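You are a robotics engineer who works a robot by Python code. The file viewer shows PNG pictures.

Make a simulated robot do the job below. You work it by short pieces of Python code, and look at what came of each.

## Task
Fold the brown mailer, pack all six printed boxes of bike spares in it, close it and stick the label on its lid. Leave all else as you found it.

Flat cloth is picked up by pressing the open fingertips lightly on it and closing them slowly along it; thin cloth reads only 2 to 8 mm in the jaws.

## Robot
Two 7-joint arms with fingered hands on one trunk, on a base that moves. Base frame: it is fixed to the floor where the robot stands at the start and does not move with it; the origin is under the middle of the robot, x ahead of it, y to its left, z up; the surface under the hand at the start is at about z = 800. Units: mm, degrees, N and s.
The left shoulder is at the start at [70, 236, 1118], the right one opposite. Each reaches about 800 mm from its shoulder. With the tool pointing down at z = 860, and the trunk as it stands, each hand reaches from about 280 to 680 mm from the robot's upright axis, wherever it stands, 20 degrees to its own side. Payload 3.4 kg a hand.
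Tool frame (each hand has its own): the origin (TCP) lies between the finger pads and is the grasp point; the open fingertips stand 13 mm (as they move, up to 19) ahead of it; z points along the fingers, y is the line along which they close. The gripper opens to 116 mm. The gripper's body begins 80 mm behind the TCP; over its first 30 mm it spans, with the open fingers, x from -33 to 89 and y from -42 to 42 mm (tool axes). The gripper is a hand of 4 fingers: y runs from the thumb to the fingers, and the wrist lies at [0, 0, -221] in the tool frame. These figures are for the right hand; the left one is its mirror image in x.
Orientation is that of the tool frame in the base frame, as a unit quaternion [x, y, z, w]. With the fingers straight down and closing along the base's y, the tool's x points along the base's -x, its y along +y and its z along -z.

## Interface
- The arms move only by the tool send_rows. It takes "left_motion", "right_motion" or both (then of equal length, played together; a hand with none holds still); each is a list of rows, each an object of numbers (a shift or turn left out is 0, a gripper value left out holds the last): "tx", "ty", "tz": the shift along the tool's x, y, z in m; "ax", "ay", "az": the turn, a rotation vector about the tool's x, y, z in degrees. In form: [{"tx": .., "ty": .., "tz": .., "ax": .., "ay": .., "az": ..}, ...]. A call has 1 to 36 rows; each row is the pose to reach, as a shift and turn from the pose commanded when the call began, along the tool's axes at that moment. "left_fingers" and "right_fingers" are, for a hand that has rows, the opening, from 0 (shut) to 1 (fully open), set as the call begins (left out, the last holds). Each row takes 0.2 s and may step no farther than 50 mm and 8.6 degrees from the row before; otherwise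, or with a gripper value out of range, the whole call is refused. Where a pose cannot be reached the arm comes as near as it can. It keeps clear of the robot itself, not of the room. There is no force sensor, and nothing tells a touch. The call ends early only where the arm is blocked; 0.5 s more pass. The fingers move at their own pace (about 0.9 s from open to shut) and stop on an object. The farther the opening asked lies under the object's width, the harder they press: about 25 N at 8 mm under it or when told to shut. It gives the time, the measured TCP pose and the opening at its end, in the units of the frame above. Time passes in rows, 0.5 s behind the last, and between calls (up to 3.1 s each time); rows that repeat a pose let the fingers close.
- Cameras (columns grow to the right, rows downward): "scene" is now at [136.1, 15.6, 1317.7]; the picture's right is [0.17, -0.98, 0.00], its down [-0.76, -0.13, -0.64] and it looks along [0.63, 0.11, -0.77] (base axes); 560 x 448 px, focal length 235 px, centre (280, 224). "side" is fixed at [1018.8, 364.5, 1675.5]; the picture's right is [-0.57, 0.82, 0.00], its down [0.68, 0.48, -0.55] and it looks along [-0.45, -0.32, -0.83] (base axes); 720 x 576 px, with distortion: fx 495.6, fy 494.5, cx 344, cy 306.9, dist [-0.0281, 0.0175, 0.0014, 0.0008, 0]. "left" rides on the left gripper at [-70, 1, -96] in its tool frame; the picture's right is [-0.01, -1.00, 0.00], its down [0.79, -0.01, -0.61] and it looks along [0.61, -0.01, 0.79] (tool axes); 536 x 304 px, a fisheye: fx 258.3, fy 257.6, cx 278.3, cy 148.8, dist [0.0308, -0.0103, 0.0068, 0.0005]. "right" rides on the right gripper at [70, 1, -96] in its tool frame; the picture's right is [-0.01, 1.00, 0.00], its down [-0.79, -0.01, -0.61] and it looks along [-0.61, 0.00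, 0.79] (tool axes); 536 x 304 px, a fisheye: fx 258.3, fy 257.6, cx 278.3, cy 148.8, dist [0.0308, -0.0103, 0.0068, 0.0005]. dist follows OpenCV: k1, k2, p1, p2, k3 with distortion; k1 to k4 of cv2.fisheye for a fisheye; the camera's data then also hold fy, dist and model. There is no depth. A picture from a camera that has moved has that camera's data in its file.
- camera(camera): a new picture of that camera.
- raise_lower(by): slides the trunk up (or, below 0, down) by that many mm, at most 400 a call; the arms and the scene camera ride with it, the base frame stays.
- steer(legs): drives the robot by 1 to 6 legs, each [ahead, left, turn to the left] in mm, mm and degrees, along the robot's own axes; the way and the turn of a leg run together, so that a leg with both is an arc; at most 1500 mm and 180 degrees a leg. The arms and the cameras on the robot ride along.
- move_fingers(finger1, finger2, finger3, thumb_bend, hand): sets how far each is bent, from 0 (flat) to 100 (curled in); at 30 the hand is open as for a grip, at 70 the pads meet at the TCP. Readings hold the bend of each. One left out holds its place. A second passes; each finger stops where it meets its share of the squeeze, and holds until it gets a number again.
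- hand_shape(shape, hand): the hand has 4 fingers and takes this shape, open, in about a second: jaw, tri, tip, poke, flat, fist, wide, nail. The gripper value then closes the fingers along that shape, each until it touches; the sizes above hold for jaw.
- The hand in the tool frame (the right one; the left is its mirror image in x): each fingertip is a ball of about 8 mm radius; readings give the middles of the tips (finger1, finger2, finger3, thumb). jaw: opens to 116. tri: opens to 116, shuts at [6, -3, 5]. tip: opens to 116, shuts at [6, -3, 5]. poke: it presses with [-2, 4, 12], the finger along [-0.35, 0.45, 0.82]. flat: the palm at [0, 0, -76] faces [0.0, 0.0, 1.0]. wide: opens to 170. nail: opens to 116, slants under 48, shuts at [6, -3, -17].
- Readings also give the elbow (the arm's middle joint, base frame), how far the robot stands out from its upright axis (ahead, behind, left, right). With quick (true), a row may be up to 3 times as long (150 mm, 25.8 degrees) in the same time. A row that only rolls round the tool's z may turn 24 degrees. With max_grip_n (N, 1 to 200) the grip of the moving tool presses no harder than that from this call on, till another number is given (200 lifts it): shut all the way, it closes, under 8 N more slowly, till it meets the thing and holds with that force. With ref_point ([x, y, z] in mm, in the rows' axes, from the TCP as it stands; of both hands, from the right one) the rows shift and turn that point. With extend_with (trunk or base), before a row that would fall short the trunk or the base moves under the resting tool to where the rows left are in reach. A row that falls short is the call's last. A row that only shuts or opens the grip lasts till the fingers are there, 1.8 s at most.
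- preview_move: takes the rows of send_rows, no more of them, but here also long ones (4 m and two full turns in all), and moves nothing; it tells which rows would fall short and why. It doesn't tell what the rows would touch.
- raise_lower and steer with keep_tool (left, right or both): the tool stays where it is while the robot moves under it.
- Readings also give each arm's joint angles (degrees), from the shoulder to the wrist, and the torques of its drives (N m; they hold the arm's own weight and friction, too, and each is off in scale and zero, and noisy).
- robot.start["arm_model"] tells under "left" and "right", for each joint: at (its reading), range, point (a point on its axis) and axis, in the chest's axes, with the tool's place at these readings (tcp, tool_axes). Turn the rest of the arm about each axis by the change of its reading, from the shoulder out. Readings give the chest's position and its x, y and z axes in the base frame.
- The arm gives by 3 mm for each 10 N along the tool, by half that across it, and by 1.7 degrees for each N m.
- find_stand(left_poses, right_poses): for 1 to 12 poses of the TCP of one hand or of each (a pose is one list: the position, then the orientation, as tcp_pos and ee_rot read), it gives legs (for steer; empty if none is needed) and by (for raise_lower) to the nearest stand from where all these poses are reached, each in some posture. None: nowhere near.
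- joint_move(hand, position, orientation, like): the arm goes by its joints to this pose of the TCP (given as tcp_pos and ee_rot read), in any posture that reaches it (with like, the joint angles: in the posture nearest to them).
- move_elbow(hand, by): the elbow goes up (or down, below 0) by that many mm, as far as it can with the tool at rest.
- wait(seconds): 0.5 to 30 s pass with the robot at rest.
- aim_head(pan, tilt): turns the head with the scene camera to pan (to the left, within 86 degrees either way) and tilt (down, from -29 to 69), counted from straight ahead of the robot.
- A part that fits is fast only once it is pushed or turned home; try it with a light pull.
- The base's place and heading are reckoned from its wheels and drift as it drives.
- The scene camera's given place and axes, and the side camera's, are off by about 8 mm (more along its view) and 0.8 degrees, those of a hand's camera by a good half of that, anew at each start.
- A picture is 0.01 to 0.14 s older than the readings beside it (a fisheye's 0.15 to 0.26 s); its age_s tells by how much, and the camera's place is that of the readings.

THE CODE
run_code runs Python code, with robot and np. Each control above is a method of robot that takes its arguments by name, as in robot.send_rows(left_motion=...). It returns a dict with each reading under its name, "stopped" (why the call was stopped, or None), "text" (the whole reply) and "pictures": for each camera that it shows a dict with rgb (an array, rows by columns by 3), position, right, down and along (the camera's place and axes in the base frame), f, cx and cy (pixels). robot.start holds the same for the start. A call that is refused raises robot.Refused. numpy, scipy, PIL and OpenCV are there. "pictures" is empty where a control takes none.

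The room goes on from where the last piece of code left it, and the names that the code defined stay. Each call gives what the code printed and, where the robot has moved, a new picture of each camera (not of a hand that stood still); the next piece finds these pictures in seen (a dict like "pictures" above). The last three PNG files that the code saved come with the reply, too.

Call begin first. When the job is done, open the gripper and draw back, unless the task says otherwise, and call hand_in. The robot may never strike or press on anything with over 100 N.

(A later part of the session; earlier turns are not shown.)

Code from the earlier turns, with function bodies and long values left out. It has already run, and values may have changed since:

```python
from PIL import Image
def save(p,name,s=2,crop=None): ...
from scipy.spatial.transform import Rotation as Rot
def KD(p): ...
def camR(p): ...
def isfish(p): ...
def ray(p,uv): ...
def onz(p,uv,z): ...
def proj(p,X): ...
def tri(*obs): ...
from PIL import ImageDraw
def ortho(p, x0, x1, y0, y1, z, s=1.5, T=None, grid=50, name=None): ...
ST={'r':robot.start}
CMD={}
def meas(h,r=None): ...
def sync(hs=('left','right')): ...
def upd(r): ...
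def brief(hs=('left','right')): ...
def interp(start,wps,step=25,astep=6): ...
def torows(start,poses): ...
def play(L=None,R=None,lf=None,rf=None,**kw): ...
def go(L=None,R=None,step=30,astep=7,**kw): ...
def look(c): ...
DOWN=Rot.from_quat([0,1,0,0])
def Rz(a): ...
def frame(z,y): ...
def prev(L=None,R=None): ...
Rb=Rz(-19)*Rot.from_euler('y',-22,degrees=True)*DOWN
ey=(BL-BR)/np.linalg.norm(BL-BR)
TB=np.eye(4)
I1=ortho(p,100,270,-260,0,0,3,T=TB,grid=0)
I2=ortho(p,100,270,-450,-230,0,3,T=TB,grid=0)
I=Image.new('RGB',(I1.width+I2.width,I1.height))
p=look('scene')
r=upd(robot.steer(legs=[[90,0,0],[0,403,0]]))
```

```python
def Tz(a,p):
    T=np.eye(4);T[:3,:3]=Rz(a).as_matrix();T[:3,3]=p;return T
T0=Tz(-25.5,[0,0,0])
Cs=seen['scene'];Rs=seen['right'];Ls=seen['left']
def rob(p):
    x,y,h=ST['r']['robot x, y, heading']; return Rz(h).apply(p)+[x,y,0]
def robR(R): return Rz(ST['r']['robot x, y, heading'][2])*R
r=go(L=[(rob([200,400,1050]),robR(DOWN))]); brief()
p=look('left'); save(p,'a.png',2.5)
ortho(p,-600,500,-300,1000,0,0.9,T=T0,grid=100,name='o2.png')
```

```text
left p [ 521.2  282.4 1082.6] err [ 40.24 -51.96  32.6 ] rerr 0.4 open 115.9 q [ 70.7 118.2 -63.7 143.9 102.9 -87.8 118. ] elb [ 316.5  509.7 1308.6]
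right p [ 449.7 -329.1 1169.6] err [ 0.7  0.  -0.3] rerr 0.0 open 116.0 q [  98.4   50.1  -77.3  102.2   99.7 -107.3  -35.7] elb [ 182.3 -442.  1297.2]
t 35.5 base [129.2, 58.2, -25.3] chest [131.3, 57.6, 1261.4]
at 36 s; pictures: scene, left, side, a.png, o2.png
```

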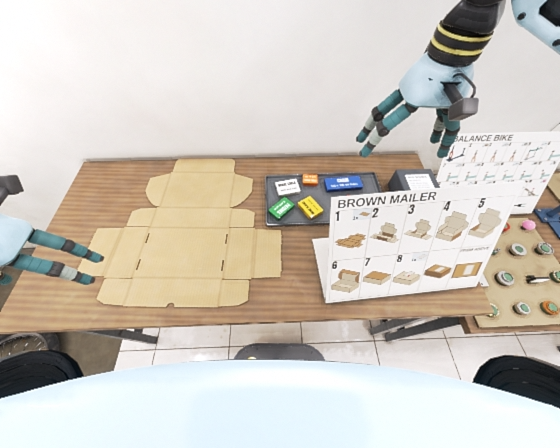

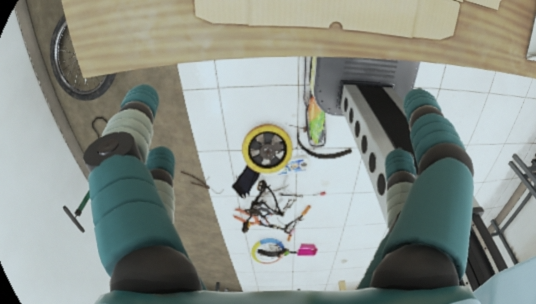

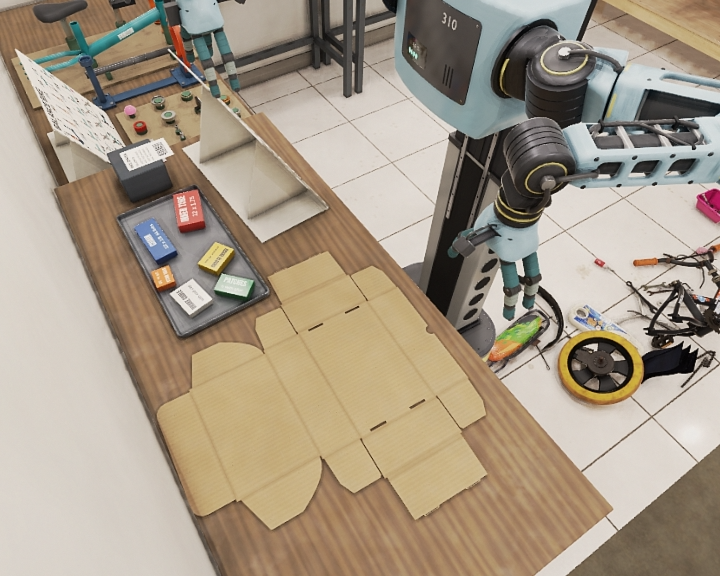

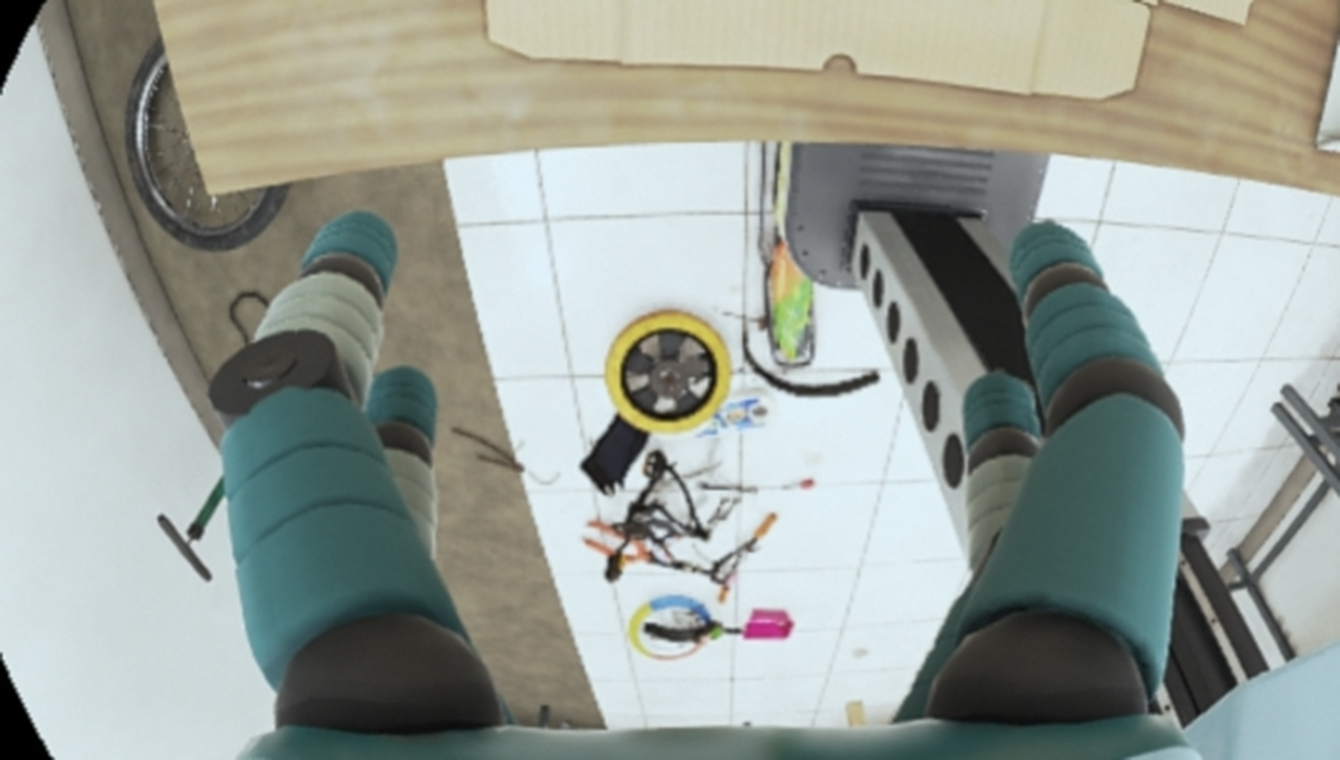

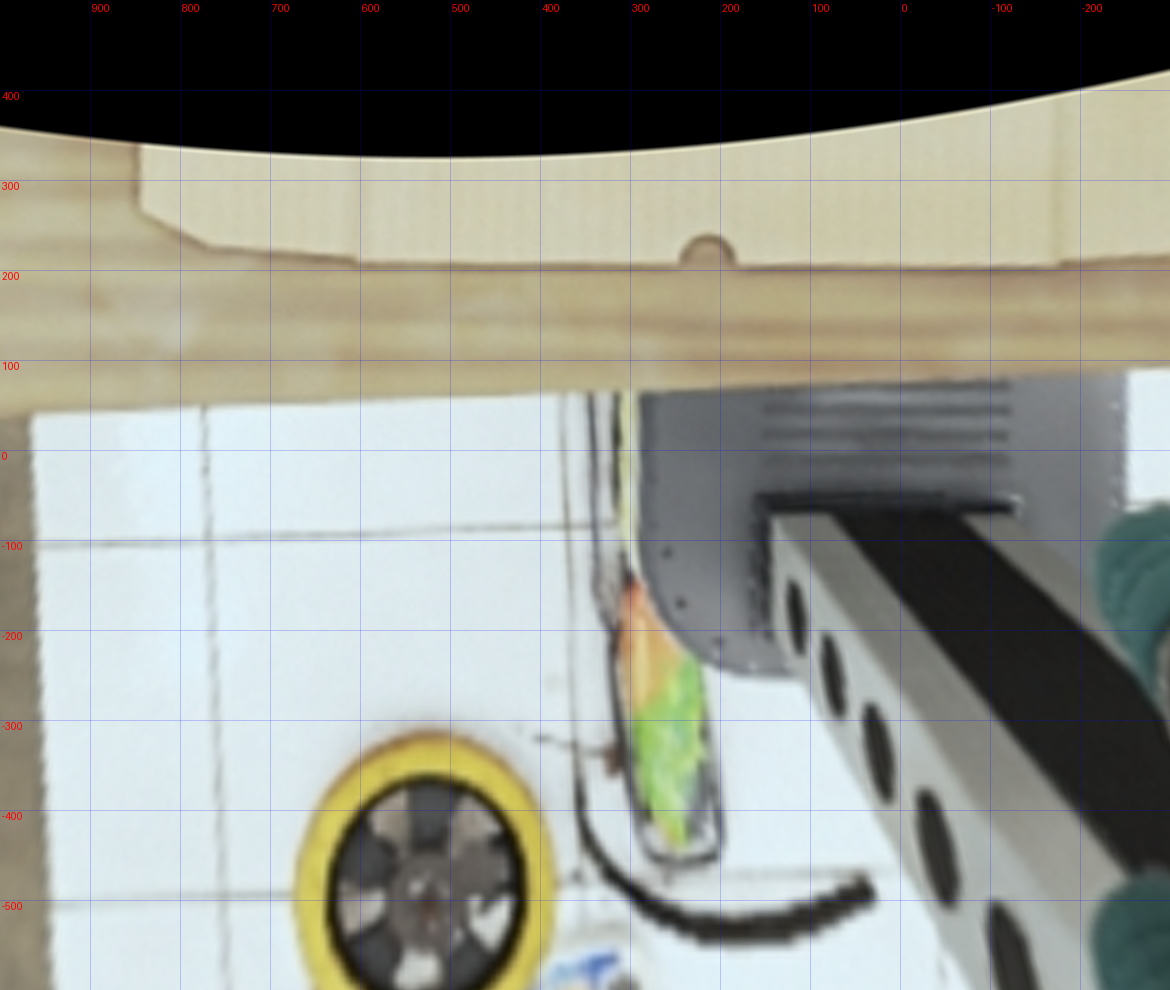

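```python
print(r['text'][-700:])
sync()
r=go(L=[(rob([400,280,1150]),robR(DOWN))]); brief()
r=upd(robot.steer(legs=[[60,0,0],[0,120,0]])); sync(); brief(); print(r['text'][-300:])
```

```text
.001]
right_opening: 116.0
right_shape: jaw
right_bend: [30.0, 30.0, 30.0, 30.0]
right_fingertips: [[18.7, 66.8, 4.9], [-19.1, 66.2, 4.5], [-18.5, -66.4, 5.2], [18.9, -66.2, 5.2]]
right_joint angles: [98.4, 50.1, -77.3, 102.2, 99.7, -107.3, -35.7]
right_joint torques: [10.93, -0.33, 5.38, -1.37, 0.06, -0.04, 0.04]
right_elbow: [182.3, -442.0, 1297.2]
left joints allow a turn about the tool's z of: [290.0, -50.0]
trunk travel left (down, up): [-767.0, 173.0]
robot x, y, heading: [129.2, 58.2, -25.3]
stands out: [507.0, 263.0, 560.0, 497.0]
chest position: [131.3, 57.6, 1261.4]
chest axes: [[0.9019, -0.432, -0.0021], [0.432, 0.9019, -0.0005], [0.0021, -0.0004, 1.0]]
head pan, tilt: [0.0, 58.1]
left p [ 610.1  139.9 1149.1] err [-0.39 -0.5  -0.9 ] rerr 0.4 open 115.9 q [  79.3   67.4  -56.7  117.7   97.2 -112.5  140.4] elb [ 513.   403.3 1252.6]
right p [ 448.2 -328.9 1170.8] err [-1.5  0.2  1.2] rerr 0.0 open 116.0 q [  98.5   50.2  -77.2  102.5   99.9 -107.4  -35.5] elb [ 182.4 -444.4 1296. ]
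t 38.3 base [129.2, 58.2, -25.3] chest [130.0, 56.8, 1259.4]
STOPPED: stopped in leg 2: the robot was blocked (the scanner: something stands in the base's way); the commanded pose is now the measured one
left p [ 667.7  115.  1149.8] err [0. 0. 0.] rerr 0.0 open 115.9 q [  79.2   67.5  -56.8  117.8   97.1 -112.4  140.4] elb [ 568.5  380.7 1253.7]
right p [ 506.1 -353.7 1169.3] err [0. 0. 0.] rerr 0.0 open 116.0 q [  98.5   50.2  -77.2  102.5   99.9 -107.4  -35.5] elb [ 236.9 -469.4 1298. ]
t 41.6 base [183.9, 38.6, -25.6] chest [185.9, 32.0, 1261.5]
, 498.0]
chest position: [185.9, 32.0, 1261.5]
chest axes: [[0.9021, -0.4315, -0.0026], [0.4315, 0.9021, -0.0003], [0.0025, -0.0009, 1.0]]
head pan, tilt: [0.0, 58.1]
stopped in leg 2: the robot was blocked (the scanner: something stands in the base's way); the commanded pose is now the measured one
at 42 s; pictures: scene, right, left, side
```

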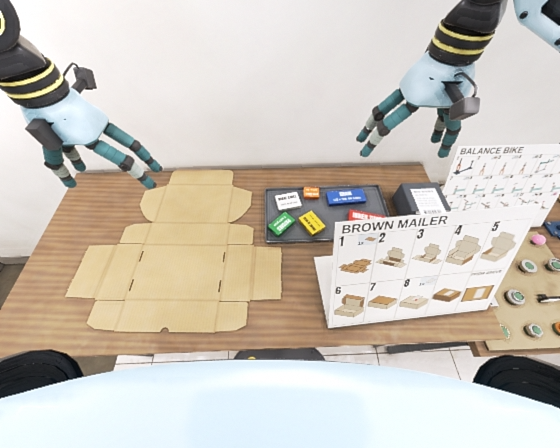

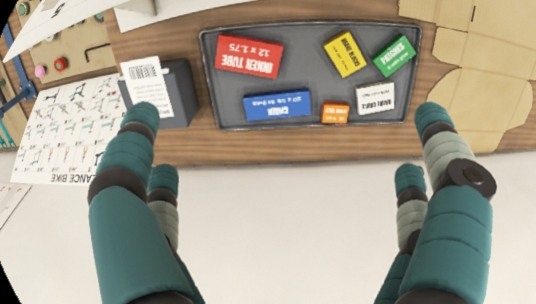

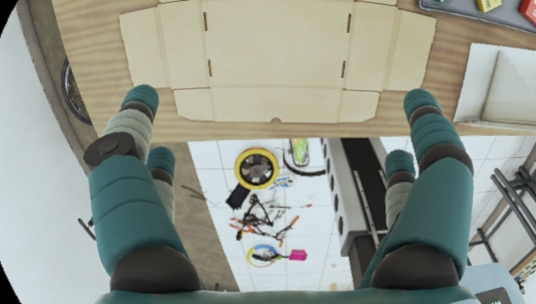

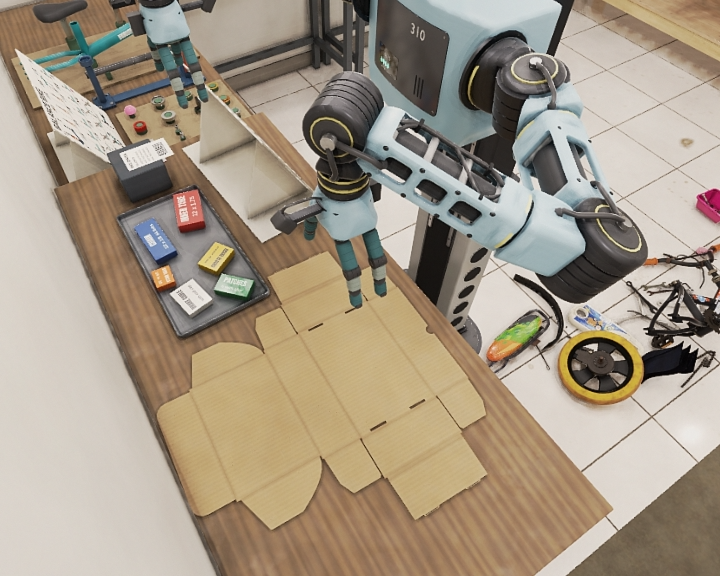

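```python
Rs2=seen['right']; Cs2=seen['scene']; Ls2=seen['left']
r=upd(robot.steer(legs=[[0,-55,0],[0,0,38]])); sync(); brief(); print(r['text'][-300:])
```

```text
left p [ 489.5  346.  1150.2] err [0. 0. 0.] rerr 0.0 open 115.9 q [  79.2   67.5  -56.8  117.8   97.1 -112.4  140.4] elb [ 249.1  495.5 1253.3]
right p [ 651.6 -123.2 1170.6] err [0. 0. 0.] rerr 0.0 open 116.0 q [  98.5   50.2  -77.2  102.5   99.9 -107.4  -35.5] elb [ 508.2 -377.7 1294.7]
t 44.5 base [161.2, -16.0, 12.6] chest [162.4, -17.3, 1261.6]
377.7, 1294.7]
trunk travel left (down, up): [-767.0, 173.0]
robot x, y, heading: [161.2, -16.0, 12.6]
stands out: [507.0, 263.0, 552.0, 498.0]
chest position: [162.4, -17.3, 1261.6]
chest axes: [[0.9761, 0.2175, -0.0026], [-0.2175, 0.9761, 0.0002], [0.0026, 0.0004, 1.0]]
head pan, tilt: [0.0, 58.1]
at 45 s; pictures: scene, right, left, side
```

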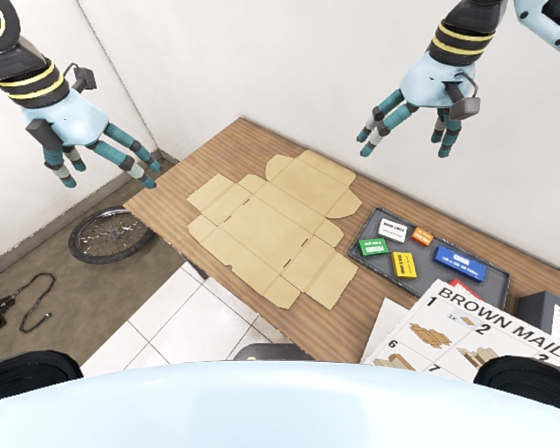

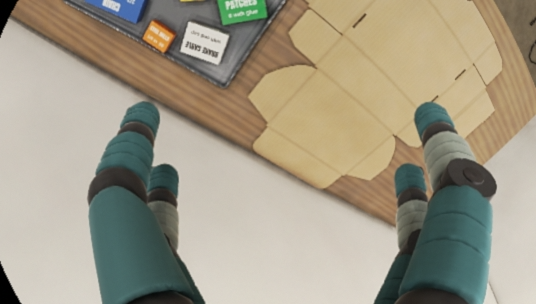

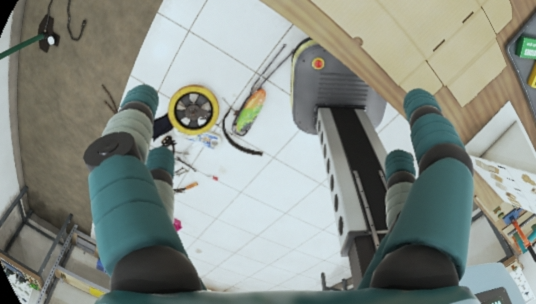

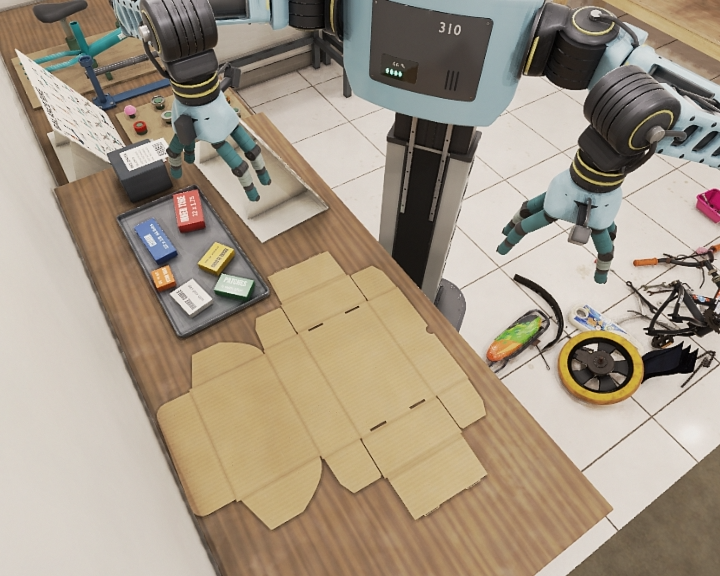

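```python
from scipy.optimize import least_squares
RW=Rz(-25.5); RWi=RW.inv()
def meas(h,r=None):
    r=r or ST['r']; return RWi.apply(np.array(r[h+'_tcp_pos'],float)),RWi*Rot.from_quat(r[h+'_ee_rot'])
def camW(p):
    if p.get('W'): return p
    q=dict(p); q['W']=True
    for k in ('position','right','down','along'): q[k]=RWi.apply(np.array(p[k],float))
    return q
def look(c):
    r=robot.camera(camera=c); p=camW(r['pictures'][c]); p['name']=c
    if c in('left','right'):
        try: p['tool']=meas(c,r)
        except Exception: p['tool']=meas(c)
    return p
def chest():
    r=ST['r']; A=np.array(r['chest axes'],float)
    u,s,vt=np.linalg.svd(A); return RWi.apply(r['chest position']),RWi*Rot.from_matrix(u@vt)
def baseW():
    x,y,h=ST['r']['robot x, y, heading']; p=RWi.apply([x,y,0]); return np.array([p[0],p[1],h+25.5])
def brief(hs=('left','right')):
    r=ST['r']
    for h in hs:
        p,R=meas(h); c,Rc=CMD[h]
        print(h[0],'p',p.round(1),'err',(p-c).round(1),'rerr %.1f'%np.degrees((R*Rc.inv()).magnitude()),'open',r[h+'_opening'],'q',np.array(r[h+'_joint angles']).round(0),'elb',RWi.apply(r[h+'_elbow']).round(0))
    print('t',r['time_s'],'base',baseW().round(1),'chestz',r['chest position'][2])
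AM=robot.start['arm_model']
def fk(h,q,ch=None):
    m=AM[h]; R=np.eye(3); t=np.zeros(3); pts=[]
    for i in range(7):
        a=np.array(m['axis'][i]);a=a/np.linalg.norm(a); c=np.array(m['point'][i])
        pts.append(R@c+t)
        Ri=Rot.from_rotvec(a*np.radians(q[i]-m['at'][i])).as_matrix()
        t=t+R@(c-Ri@c); R=R@Ri
    p=R@np.array(m['tcp'])+t; Rt=R@np.array(m['tool_axes']).T
    cp,cR=ch or chest(); M=cR.as_matrix()
    return M@p+cp,Rot.from_matrix(M@Rt),np.array(pts)@M.T+cp
sync()
for h in CMD:
    p,R,pts=fk(h,ST['r'][h+'_joint angles']); print(h,p-CMD[h][0],np.degrees((R*CMD[h][1].inv()).as_rotvec()),pts[3],RWi.apply(ST['r'][h+'_elbow']))
def ori(h,z,c):
    # fingers along z, camera on side c
    z=np.array(z,float);z/=np.linalg.norm(z);c=np.array(c,float);c=c-z*(c@z);c/=np.linalg.norm(c)
    x=c if h=='right' else -c
    return Rot.from_matrix(np.c_[x,np.cross(z,x),z])
def dirz(a): return np.array([np.cos(np.radians(a)),np.sin(np.radians(a)),0])
brief()
p0,R0=CMD['left']
r=go(L=[(p0,Rz(-90)*R0),(p0,Rz(-180)*R0)]) if False else None
prev(L=[(p0,Rz(90)*R0),(p0,Rz(179)*R0)])
```

```text
left [ 183.23 -105.3     3.32] [  0.19  -0.25 -25.01] [ 236.35  564.51 1254.96] [  11.52  554.47 1253.3 ]
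right [   0.18 -219.37    3.3 ] [  0.22  -0.3  -25.12] [ 503.77 -305.67 1297.91] [ 621.3  -122.12 1294.7 ]
l p [ 292.9  523.  1150.2] err [0. 0. 0.] rerr 0.0 open 115.9 q [  79.   68.  -57.  118.   97. -112.  140.] elb [  12.  554. 1253.]
r p [ 641.2  169.3 1170.6] err [0. 0. 0.] rerr 0.0 open 116.0 q [  98.   50.  -77.  102.  100. -107.  -36.] elb [ 621. -122. 1295.]
t 44.5 base [152.4  55.   38.1] chestz 1261.6
left hand would fall short: row 1, 2 (row 1: joint 3, 7 at its end (1 is at the shoulder); short by 1.0 mm and 48.0 degrees; another posture of the arm reaches the last pose; with extend_with the robot looks for a place from which the rows are in reach)
left fingertips at the last pose, as now bent (base frame): [[483.0, 278.0, 1145.0], [520.0, 285.0, 1145.0], [494.0, 415.0, 1144.0], [457.0, 407.0, 1144.0]]
at 45 s; pictures: scene, side
```

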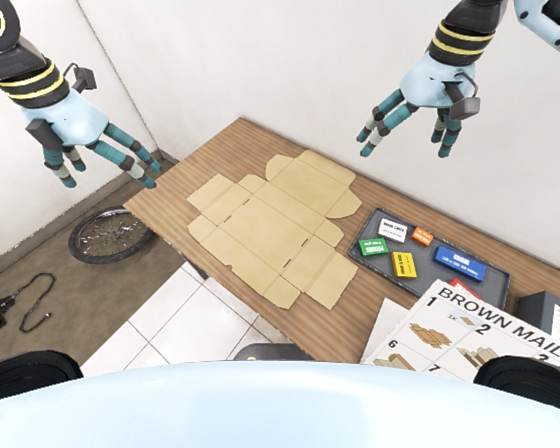

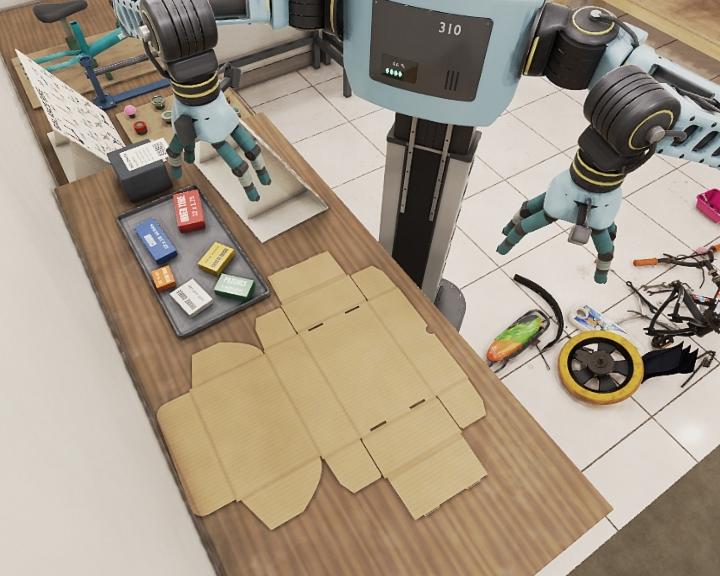

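```python
def chest():
    r=ST['r']; A=np.array(r['chest axes'],float).T
    u,s,vt=np.linalg.svd(A); return RWi.apply(r['chest position']),RWi*Rot.from_matrix(u@vt)
for h in CMD:
    p,R,pts=fk(h,ST['r'][h+'_joint angles']); print(h,p-CMD[h][0],np.degrees((R*CMD[h][1].inv()).as_rotvec()),pts[3],RWi.apply(ST['r'][h+'_elbow']))
def play(L=None,R=None,lf=None,rf=None,tol=12,**kw):
    seqs={h:s for h,s in (('left',L),('right',R)) if s is not None}
    n=max(len(s) for s in seqs.values())
    for h in seqs: seqs[h]=list(seqs[h])+[seqs[h][-1]]*(n-len(seqs[h]))
    i=0
    while i<n:
        m=min(36,n-i)
        for h in seqs:
            for j in range(m):
                if np.degrees((CMD[h][1].inv()*seqs[h][i+j][1]).magnitude())>165: m=min(m,j); break
        a=dict(kw)
        for h in seqs:
            a[h+'_motion']=torows(CMD[h],seqs[h][i:i+m])
            f=lf if h=='left' else rf
            if f is not None and i==0: a[h+'_fingers']=float(f)
        r=upd(robot.send_rows(**a))
        extra=[l for l in r['text'].split('\n') if not any(l.startswith(k) for k in ('time_s','left_','right_','trunk travel','robot x','stands out','chest ','head pan','left joints allow','right joints allow'))]
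        if extra: print('MSG:',extra)
        if r.get('stopped'):
            sync(list(seqs)); raise RuntimeError('stopped')
        for h in seqs: CMD[h]=seqs[h][i+m-1]
        bad=[h for h in seqs if np.linalg.norm(meas(h)[0]-CMD[h][0])>tol or np.degrees((meas(h)[1]*CMD[h][1].inv()).magnitude())>6]
        if bad or any('short' in l for l in extra):
            brief(); raise RuntimeError('off target '+str(bad))
        i+=m
    return r
p0,R0=CMD['left']
r=go(L=[(p0,Rz(-90)*R0),(p0,Rz(-180)*R0)],astep=8); brief()
upd(robot.hand_shape(shape='nail',hand='right')); print(ST['r']['right_fingertips'],ST['r']['right_bend'])
```

```text
left [-1.98 -3.31  1.21] [0.05 0.03 0.12] [  11.92  551.17 1253.85] [  11.52  554.47 1253.3 ]
right [-1.98 -2.89  0.99] [ 0.08 -0.01  0.  ] [ 623.65 -123.   1296.64] [ 621.3  -122.12 1294.7 ]
l p [ 293.4  523.1 1150.3] err [0.5 0.  0.1] rerr 0.3 open 115.9 q [  78.   67.  -56.  118.   97. -112.  -40.] elb [  11.  552. 1254.]
r p [ 640.9  169.5 1170.7] err [-0.3  0.2  0.1] rerr 0.0 open 116.0 q [  98.   50.  -77.  103.  100. -107.  -36.] elb [ 622. -123. 1296.]
t 50.5 base [152.3  55.   38. ] chestz 1264.6
[[18.7, 66.8, 4.9], [-19.1, 66.2, 4.5], [-18.5, -66.4, 5.2], [18.9, -66.2, 5.2]] [30.0, 30.0, 30.0, 30.0]
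at 51 s; pictures: scene, left, side
```

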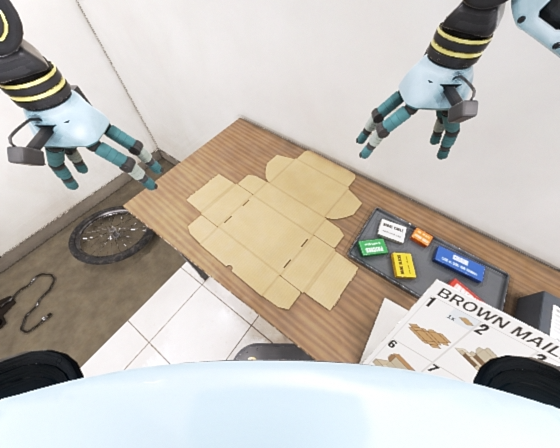

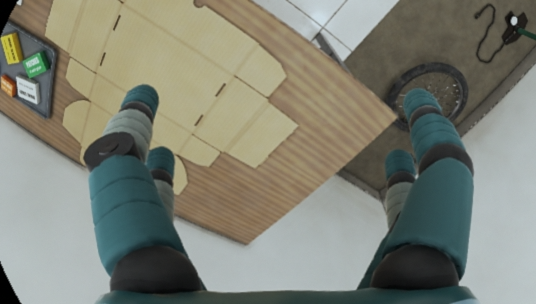

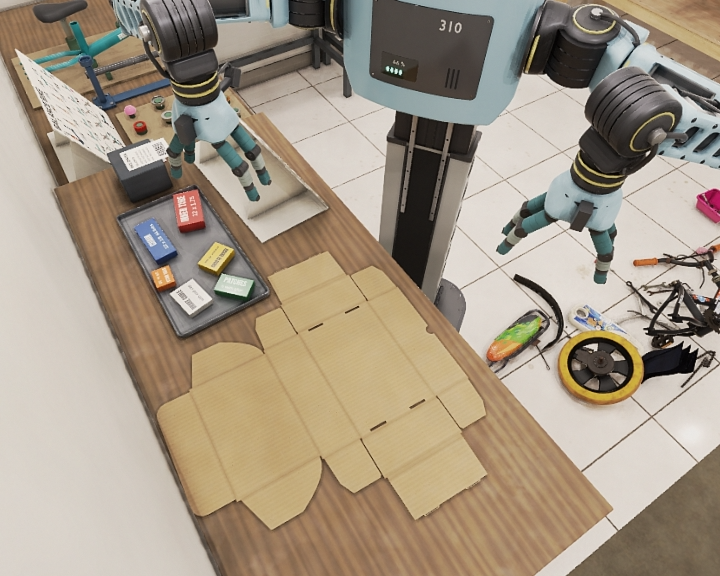

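```python
def rob(p):
    x,y,h=baseW(); return Rz(h).apply(p)+[x,y,0]
def robv(v): return Rz(baseW()[2]).apply(v)
Rr=ori('right',[0,0,-1],robv([0,-1,0])); Rl=ori('left',robv([0,-.8,-.6]),robv([0,.6,-.8]))
prev(L=[(rob([430,200,1100]),Rl),(rob([430,40,1080]),Rl)],R=[(rob([430,-50,1100]),Rr)])
r=go(R=[(rob([430,-50,1100]),Rr)]); 
r=go(L=[(rob([430,200,1100]),Rl),(rob([430,45,1090]),Rl)]); brief()
ims=[]
for f in (0.42,0.25,0.0):
    r=play(R=[CMD['right']]*3,rf=f); print(f,r['right_opening'],r['right_fingertips'],r['right_bend'])
    ims.append(look('left')['rgb'][20:220,180:380])
save(np.hstack(ims),'a.png',2.6)
```

```text
Traceback (most recent call last):
  File "code18", line 6, in <module>
    prev(L=[(rob([430,200,1100]),Rl),(rob([430,40,1080]),Rl)],R=[(rob([430,-50,1100]),Rr)])
    ~~~~^^^^^^^^^^^^^^^^^^^^^^^^^^^^^^^^^^^^^^^^^^^^^^^^^^^^^^^^^^^^^^^^^^^^^^^^^^^^^^^^^^^
  File "code8", line 9, in prev
    r=robot.preview_move(**a); print(r['text']); return r
Refused: give rows for one hand, or as many for the one as for the other
at 51 s; pictures: none, as the robot has not moved
```

```python
def prev(L=None,R=None):
    a={}; n=max(len(L or []),len(R or []))
    for h,s in (('left',L),('right',R)):
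        if s:
            s=list(s)+[s[-1]]*(n-len(s)); a[h+'_motion']=torows(CMD[h],[(np.array(p,float),q) for p,q in s])
    r=robot.preview_move(**a); print('\n'.join(l for l in r['text'].split('\n') if 'fingertips' not in l)); return 'fall short' not in r['text']
ok=prev(L=[(rob([430,200,1100]),Rl),(rob([430,45,1090]),Rl)],R=[(rob([430,-50,1100]),Rr)])
if ok:
    r=go(R=[(rob([430,-50,1100]),Rr)]); 
    r=go(L=[(rob([430,200,1100]),Rl),(rob([430,45,1090]),Rl)]); brief()
    ims=[]
    for f in (0.42,0.25,0.0):
        r=play(R=[CMD['right']]*3,rf=f); print(f,r['right_opening'],r['right_fingertips'],r['right_bend'])
        ims.append(look('left')['rgb'][20:220,180:380])
    save(np.hstack(ims),'a.png',2.6)
```

```text
every row is in reach
l p [ 461.4  353.9 1089.5] err [-2.1 -1.3 -0.5] rerr 0.2 open 115.9 q [  58.   56.  -63.  115.  110.  -56. -136.] elb [  55.  546. 1190.]
r p [ 520.6  280.8 1098.9] err [-1.3  0.4 -1.1] rerr 0.3 open 116.0 q [  88.   26.  -79.  102.   91. -100. -104.] elb [ 614.   -3. 1270.]
t 59.3 base [152.3  55.   38. ] chestz 1270.4
0.42 49.1 [[19.5, 29.3, -13.2], [-19.2, 29.6, -12.1], [-19.1, -29.8, -12.3], [18.5, -29.6, -13.1]] [58.0, 58.0, 58.0, 48.0]
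0.25 28.7 [[18.6, 22.1, -17.8], [-18.9, 21.4, -18.7], [-18.8, -21.8, -18.0], [18.8, -23.2, -17.6]] [65.0, 65.0, 65.0, 48.0]
0.0 0.0 [[19.4, 5.8, -17.9], [-19.5, 4.8, -18.8], [-19.0, -5.5, -19.9], [19.2, -4.8, -19.3]] [77.0, 77.0, 77.0, 56.0]
at 65 s; pictures: scene, right, left, side, a.png
```

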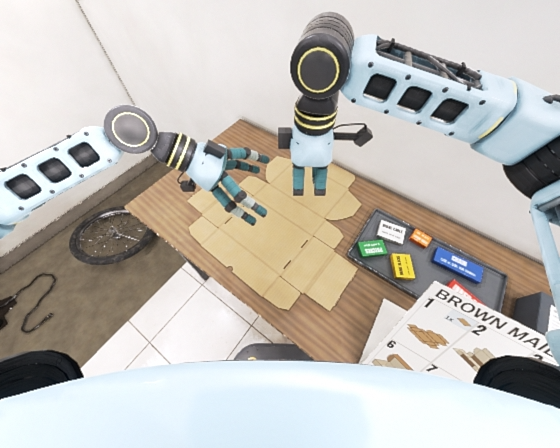

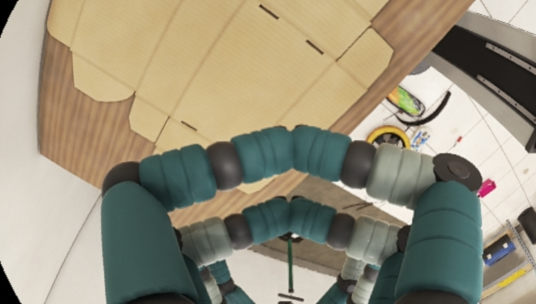

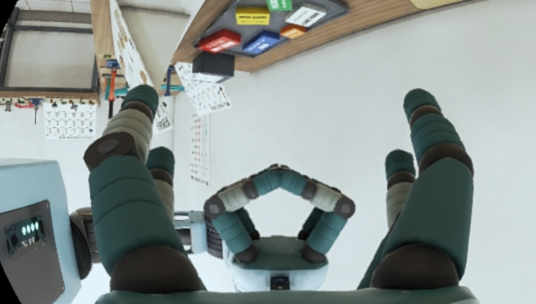

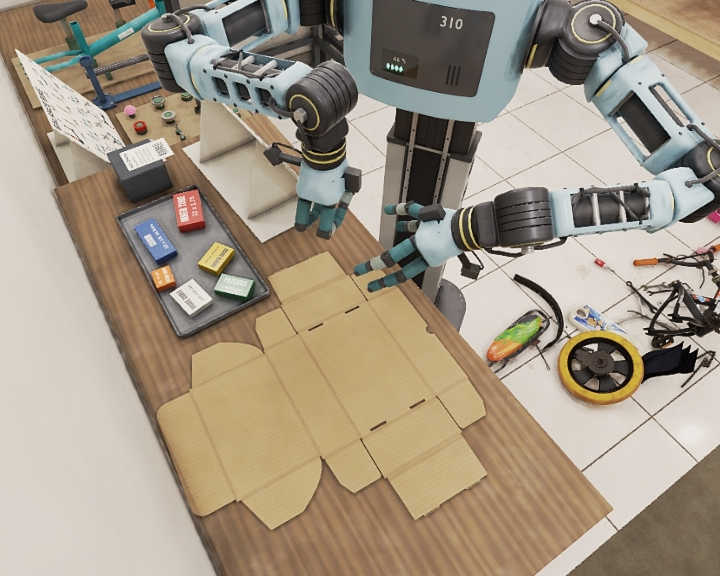

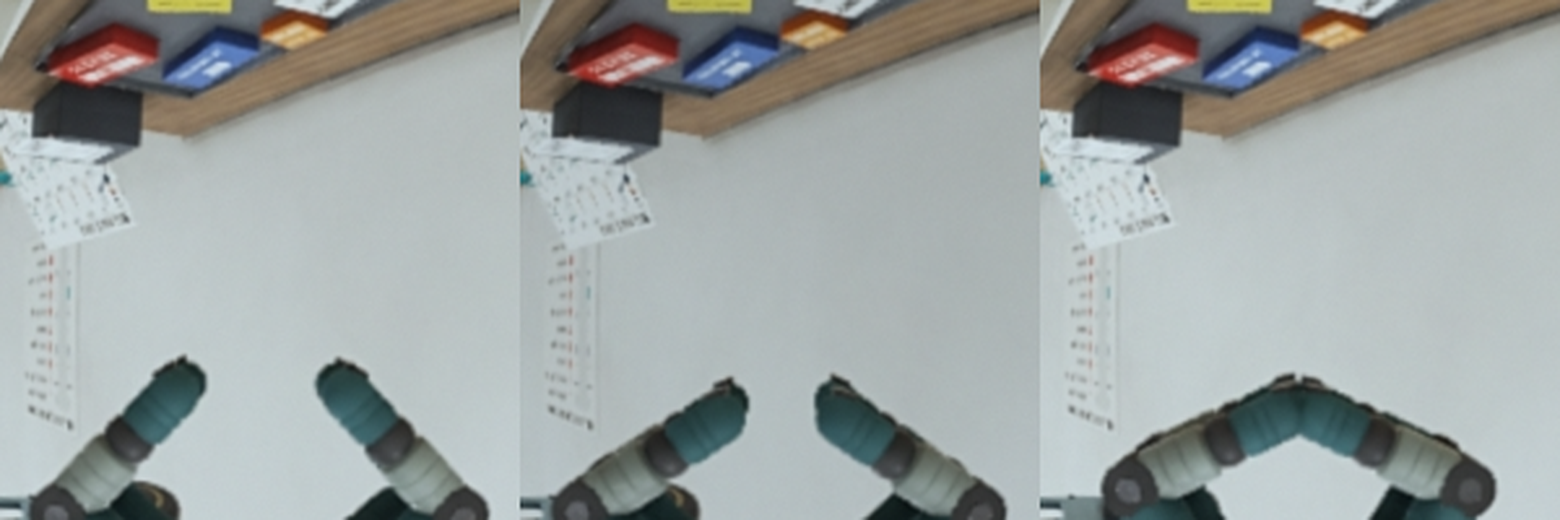

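```python
def toolT(h):
    p,R=meas(h); T=np.eye(4);T[:3,:3]=R.as_matrix();T[:3,3]=p;return T
def handview(lbl):
    p=look('left'); T=toolT('right'); M=np.eye(4); M[:3,:3]=np.array([[0,0,1],[0,1,0],[-1,0,0]]).T@np.eye(3)
    # local x = tool z, local y = tool y, local z = -tool x
    I=ortho(p,-130,30,-110,110,19,2.2,T=T@M,grid=20); ImageDraw.Draw(I).text((200,20),lbl,fill=(0,0,0)); return I
def tile(ims,n,name):
    w=max(i.width for i in ims);h=max(i.height for i in ims); I=Image.new('RGB',(w*n,h*((len(ims)+n-1)//n)))
    for k,i in enumerate(ims): I.paste(i,(w*(k%n),h*(k//n)))
    I.save(name)
r=go(R=[(rob([430,-50,1085]),Rr)])
ims=[]
for f in (0.25,0.6):
    r=play(R=[CMD['right']]*3,rf=f); ims.append(handview('nail %.2f'%f)); print('nail',f,r['right_opening'],r['right_fingertips'],r['right_bend'])
upd(robot.hand_shape(shape='jaw',hand='right'))
for f in (1,0.5,0.0):
    r=play(R=[CMD['right']]*3,rf=f); ims.append(handview('jaw %.2f'%f)); print('jaw',f,r['right_opening'],r['right_fingertips'],r['right_bend'])
for s in ('poke','flat','fist','wide'):
    r=upd(robot.hand_shape(shape=s,hand='right')); ims.append(handview(s)); print(s,r['right_opening'],r['right_fingertips'],r['right_bend'])
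tile(ims,3,'a.png')
```

```text
nail 0.25 28.3 [[19.4, 22.2, -17.3], [-18.8, 21.4, -18.3], [-19.6, -21.6, -17.4], [19.1, -21.8, -16.9]] [64.0, 64.0, 64.0, 48.0]
nail 0.6 69.7 [[19.7, 44.0, 3.6], [-18.8, 43.9, 2.6], [-18.7, -43.1, 3.2], [19.0, -43.1, 2.3]] [46.0, 46.0, 46.0, 48.0]
jaw 1 114.7 [[18.6, 65.3, 4.9], [-18.7, 65.7, 4.0], [-19.5, -66.4, 3.9], [18.6, -66.1, 3.4]] [30.0, 30.0, 30.0, 31.0]
jaw 0.5 57.4 [[18.9, 36.4, 5.0], [-18.8, 36.1, 5.2], [-18.9, -37.7, 4.7], [19.0, -37.0, 4.7]] [50.0, 51.0, 50.0, 50.0]
jaw 0.0 0.0 [[19.2, 3.8, 4.6], [-19.7, 6.2, 3.8], [-18.6, -3.6, 4.0], [18.9, -3.7, 3.1]] [71.0, 71.0, 72.0, 70.0]
poke 0.0 [[18.5, 13.2, -17.2], [-19.3, 11.1, -18.9], [-18.8, -10.4, -19.0], [1.6, 2.7, 5.7]] [72.0, 73.0, 73.0, 27.0]
flat 0.0 [[18.2, 20.0, 15.3], [-19.3, 12.2, 12.3], [-19.1, -11.9, 13.4], [8.9, 18.7, 2.4]] [58.0, 63.0, 63.0, 0.0]
fist 0.0 [[19.3, -13.6, 2.8], [-19.3, 5.4, 11.4], [-19.2, -3.4, 10.2], [7.3, -1.3, 5.1]] [79.0, 69.0, 70.0, 70.0]
wide 142.4 [[18.8, 68.7, 3.3], [-19.0, 70.3, 3.3], [-19.3, -70.1, 3.9], [17.3, -89.2, -7.8]] [27.0, 26.0, 25.0, 4.0]
at 80 s; pictures: scene, right, side, a.png
```

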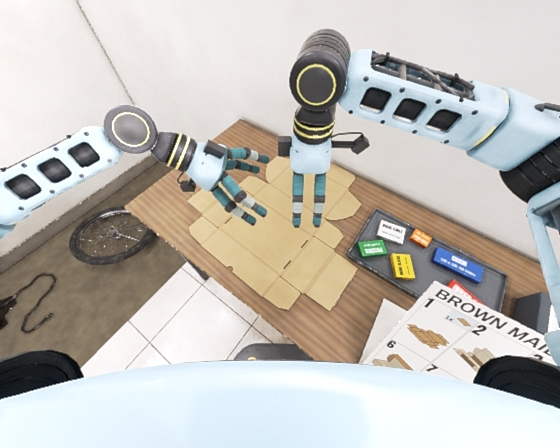

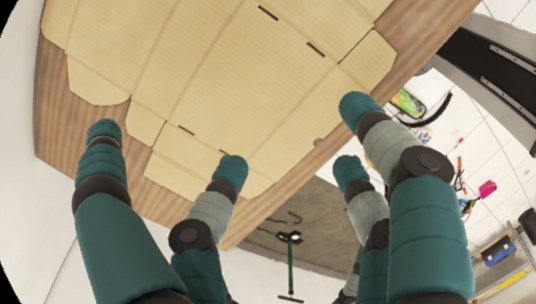

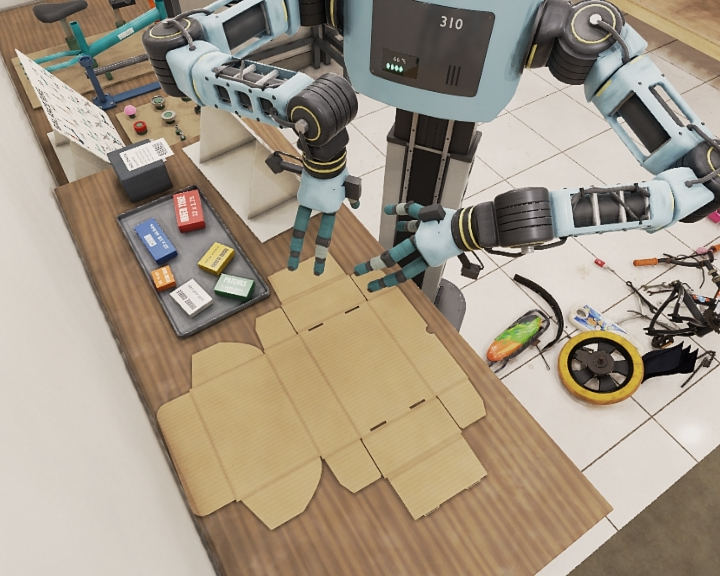

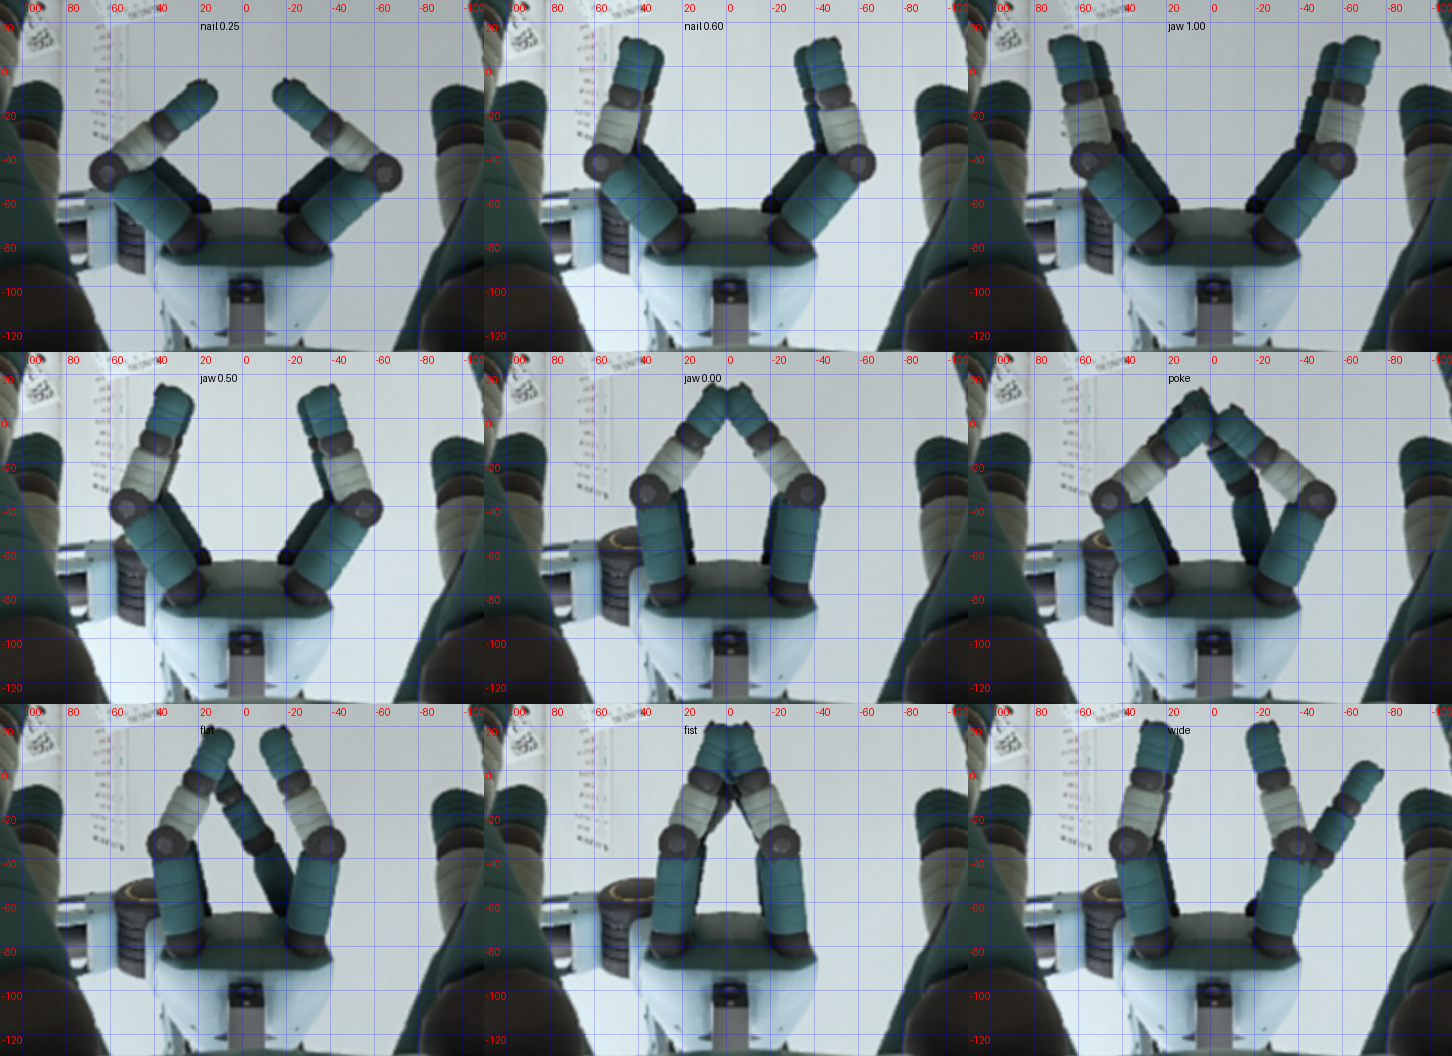

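```python
upd(robot.hand_shape(shape='jaw',hand='right'))
# board as point cloud in W
bTL=RWi.apply([478,-226,1062]);bBL=RWi.apply([325,-165,800]);bBR=RWi.apply([186,-576,800])
BOARD=np.array([bBL+(bTL-bBL)*a+(bBR-bBL)*b for a in np.linspace(0,1,20) for b in np.linspace(0,1,30)])
print(bTL,bBL,bBR)
def segd(P,a,b):
    d=b-a;t=np.clip((P-a)@d/(d@d),0,1);return np.linalg.norm(P-a-t[:,None]*d,axis=1)
def boardclear(q=None,ch=None):
    q=q if q is not None else ST['r']['right_joint angles']; p,R,pts=fk('right',q,ch)
    return min(segd(BOARD,pts[1],pts[3]).min(),segd(BOARD,pts[3],pts[5]).min(),segd(BOARD,pts[5],p).min())-55
def ik(h,p,R,q0=None,ch=None,w=0.02):
    q0=np.array(q0 if q0 is not None else ST['r'][h+'_joint angles'],float); rg=np.array(AM[h]['range']); ch=ch or chest()
    q0=np.clip(q0,rg[:,0]+.6,rg[:,1]-.6)
    def f(q):
        a,B,_=fk(h,q,ch); return np.r_[a-p,np.degrees((B*R.inv()).as_rotvec())*3,(q-q0)*w]
    s=least_squares(f,q0,bounds=(rg[:,0]+.5,rg[:,1]-.5),max_nfev=40)
    return s.x,np.linalg.norm(s.fun[:3]),np.linalg.norm(s.fun[3:6])/3
def tdir(az,tilt): return dirz(az)*np.sin(np.radians(tilt))+np.array([0,0,-np.cos(np.radians(tilt))])
PICS=[]
r=go(R=[(rob([430,-230,1120]),ori('right',[0,0,-1],dirz(240)))],rf=0.0)
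r=go(L=[([330,500,1050],ori('left',[0,0,-1],dirz(180)))],lf=0.0); brief()
for P,R in [([400,480,950],ori('left',[0,0,-1],dirz(160))),([520,500,960],ori('left',tdir(0,10),dirz(180))),([450,560,930],ori('left',tdir(90,5),dirz(110))),([470,420,900],ori('left',tdir(30,20),dirz(215))),([430,400,1000],ori('left',tdir(0,0),dirz(250)))]:
    if prev(L=[(P,R)]):
        go(L=[(P,R)]); robot.wait(seconds=0.5); PICS.append(look('left'))
brief(); print(boardclear())
tile([Image.fromarray(p['rgb']) for p in PICS],3,'a.png')
```

```text
[ 528.73    1.8  1062.  ] [364.37  -9.01 800.  ] [ 415.86 -439.81  800.  ]
l p [ 329.1  499.5 1047.7] err [-0.9 -0.5 -2.3] rerr 0.4 open 44.7 q [ 75.  64. -73. 119.  86. -96. -74.] elb [  26.  556. 1239.]
r p [ 633.1  139.5 1118. ] err [ 0.3  1.  -2. ] rerr 0.2 open 0.0 q [  88.   59.  -75.  114.   94. -103.  -57.] elb [ 618. -157. 1271.]
t 86.3 base [152.3  55.   38. ] chestz 1269.6
every row is in reach
every row is in reach
every row is in reach
every row is in reach
every row is in reach
l p [ 428.   401.  1000.5] err [-2.   1.   0.5] rerr 0.2 open 0.0 q [  61.   34.  -66.  108.   69. -103.    9.] elb [ 153.  521. 1163.]
r p [ 631.7  138.7 1119.2] err [-1.1  0.1 -0.8] rerr 0.1 open 0.0 q [  88.   59.  -75.  114.   94. -103.  -57.] elb [ 614. -158. 1273.]
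t 100.9 base [152.3  55.   38. ] chestz 1270.2
123.98403636304991
at 101 s; pictures: scene, right, left, side, a.png
```

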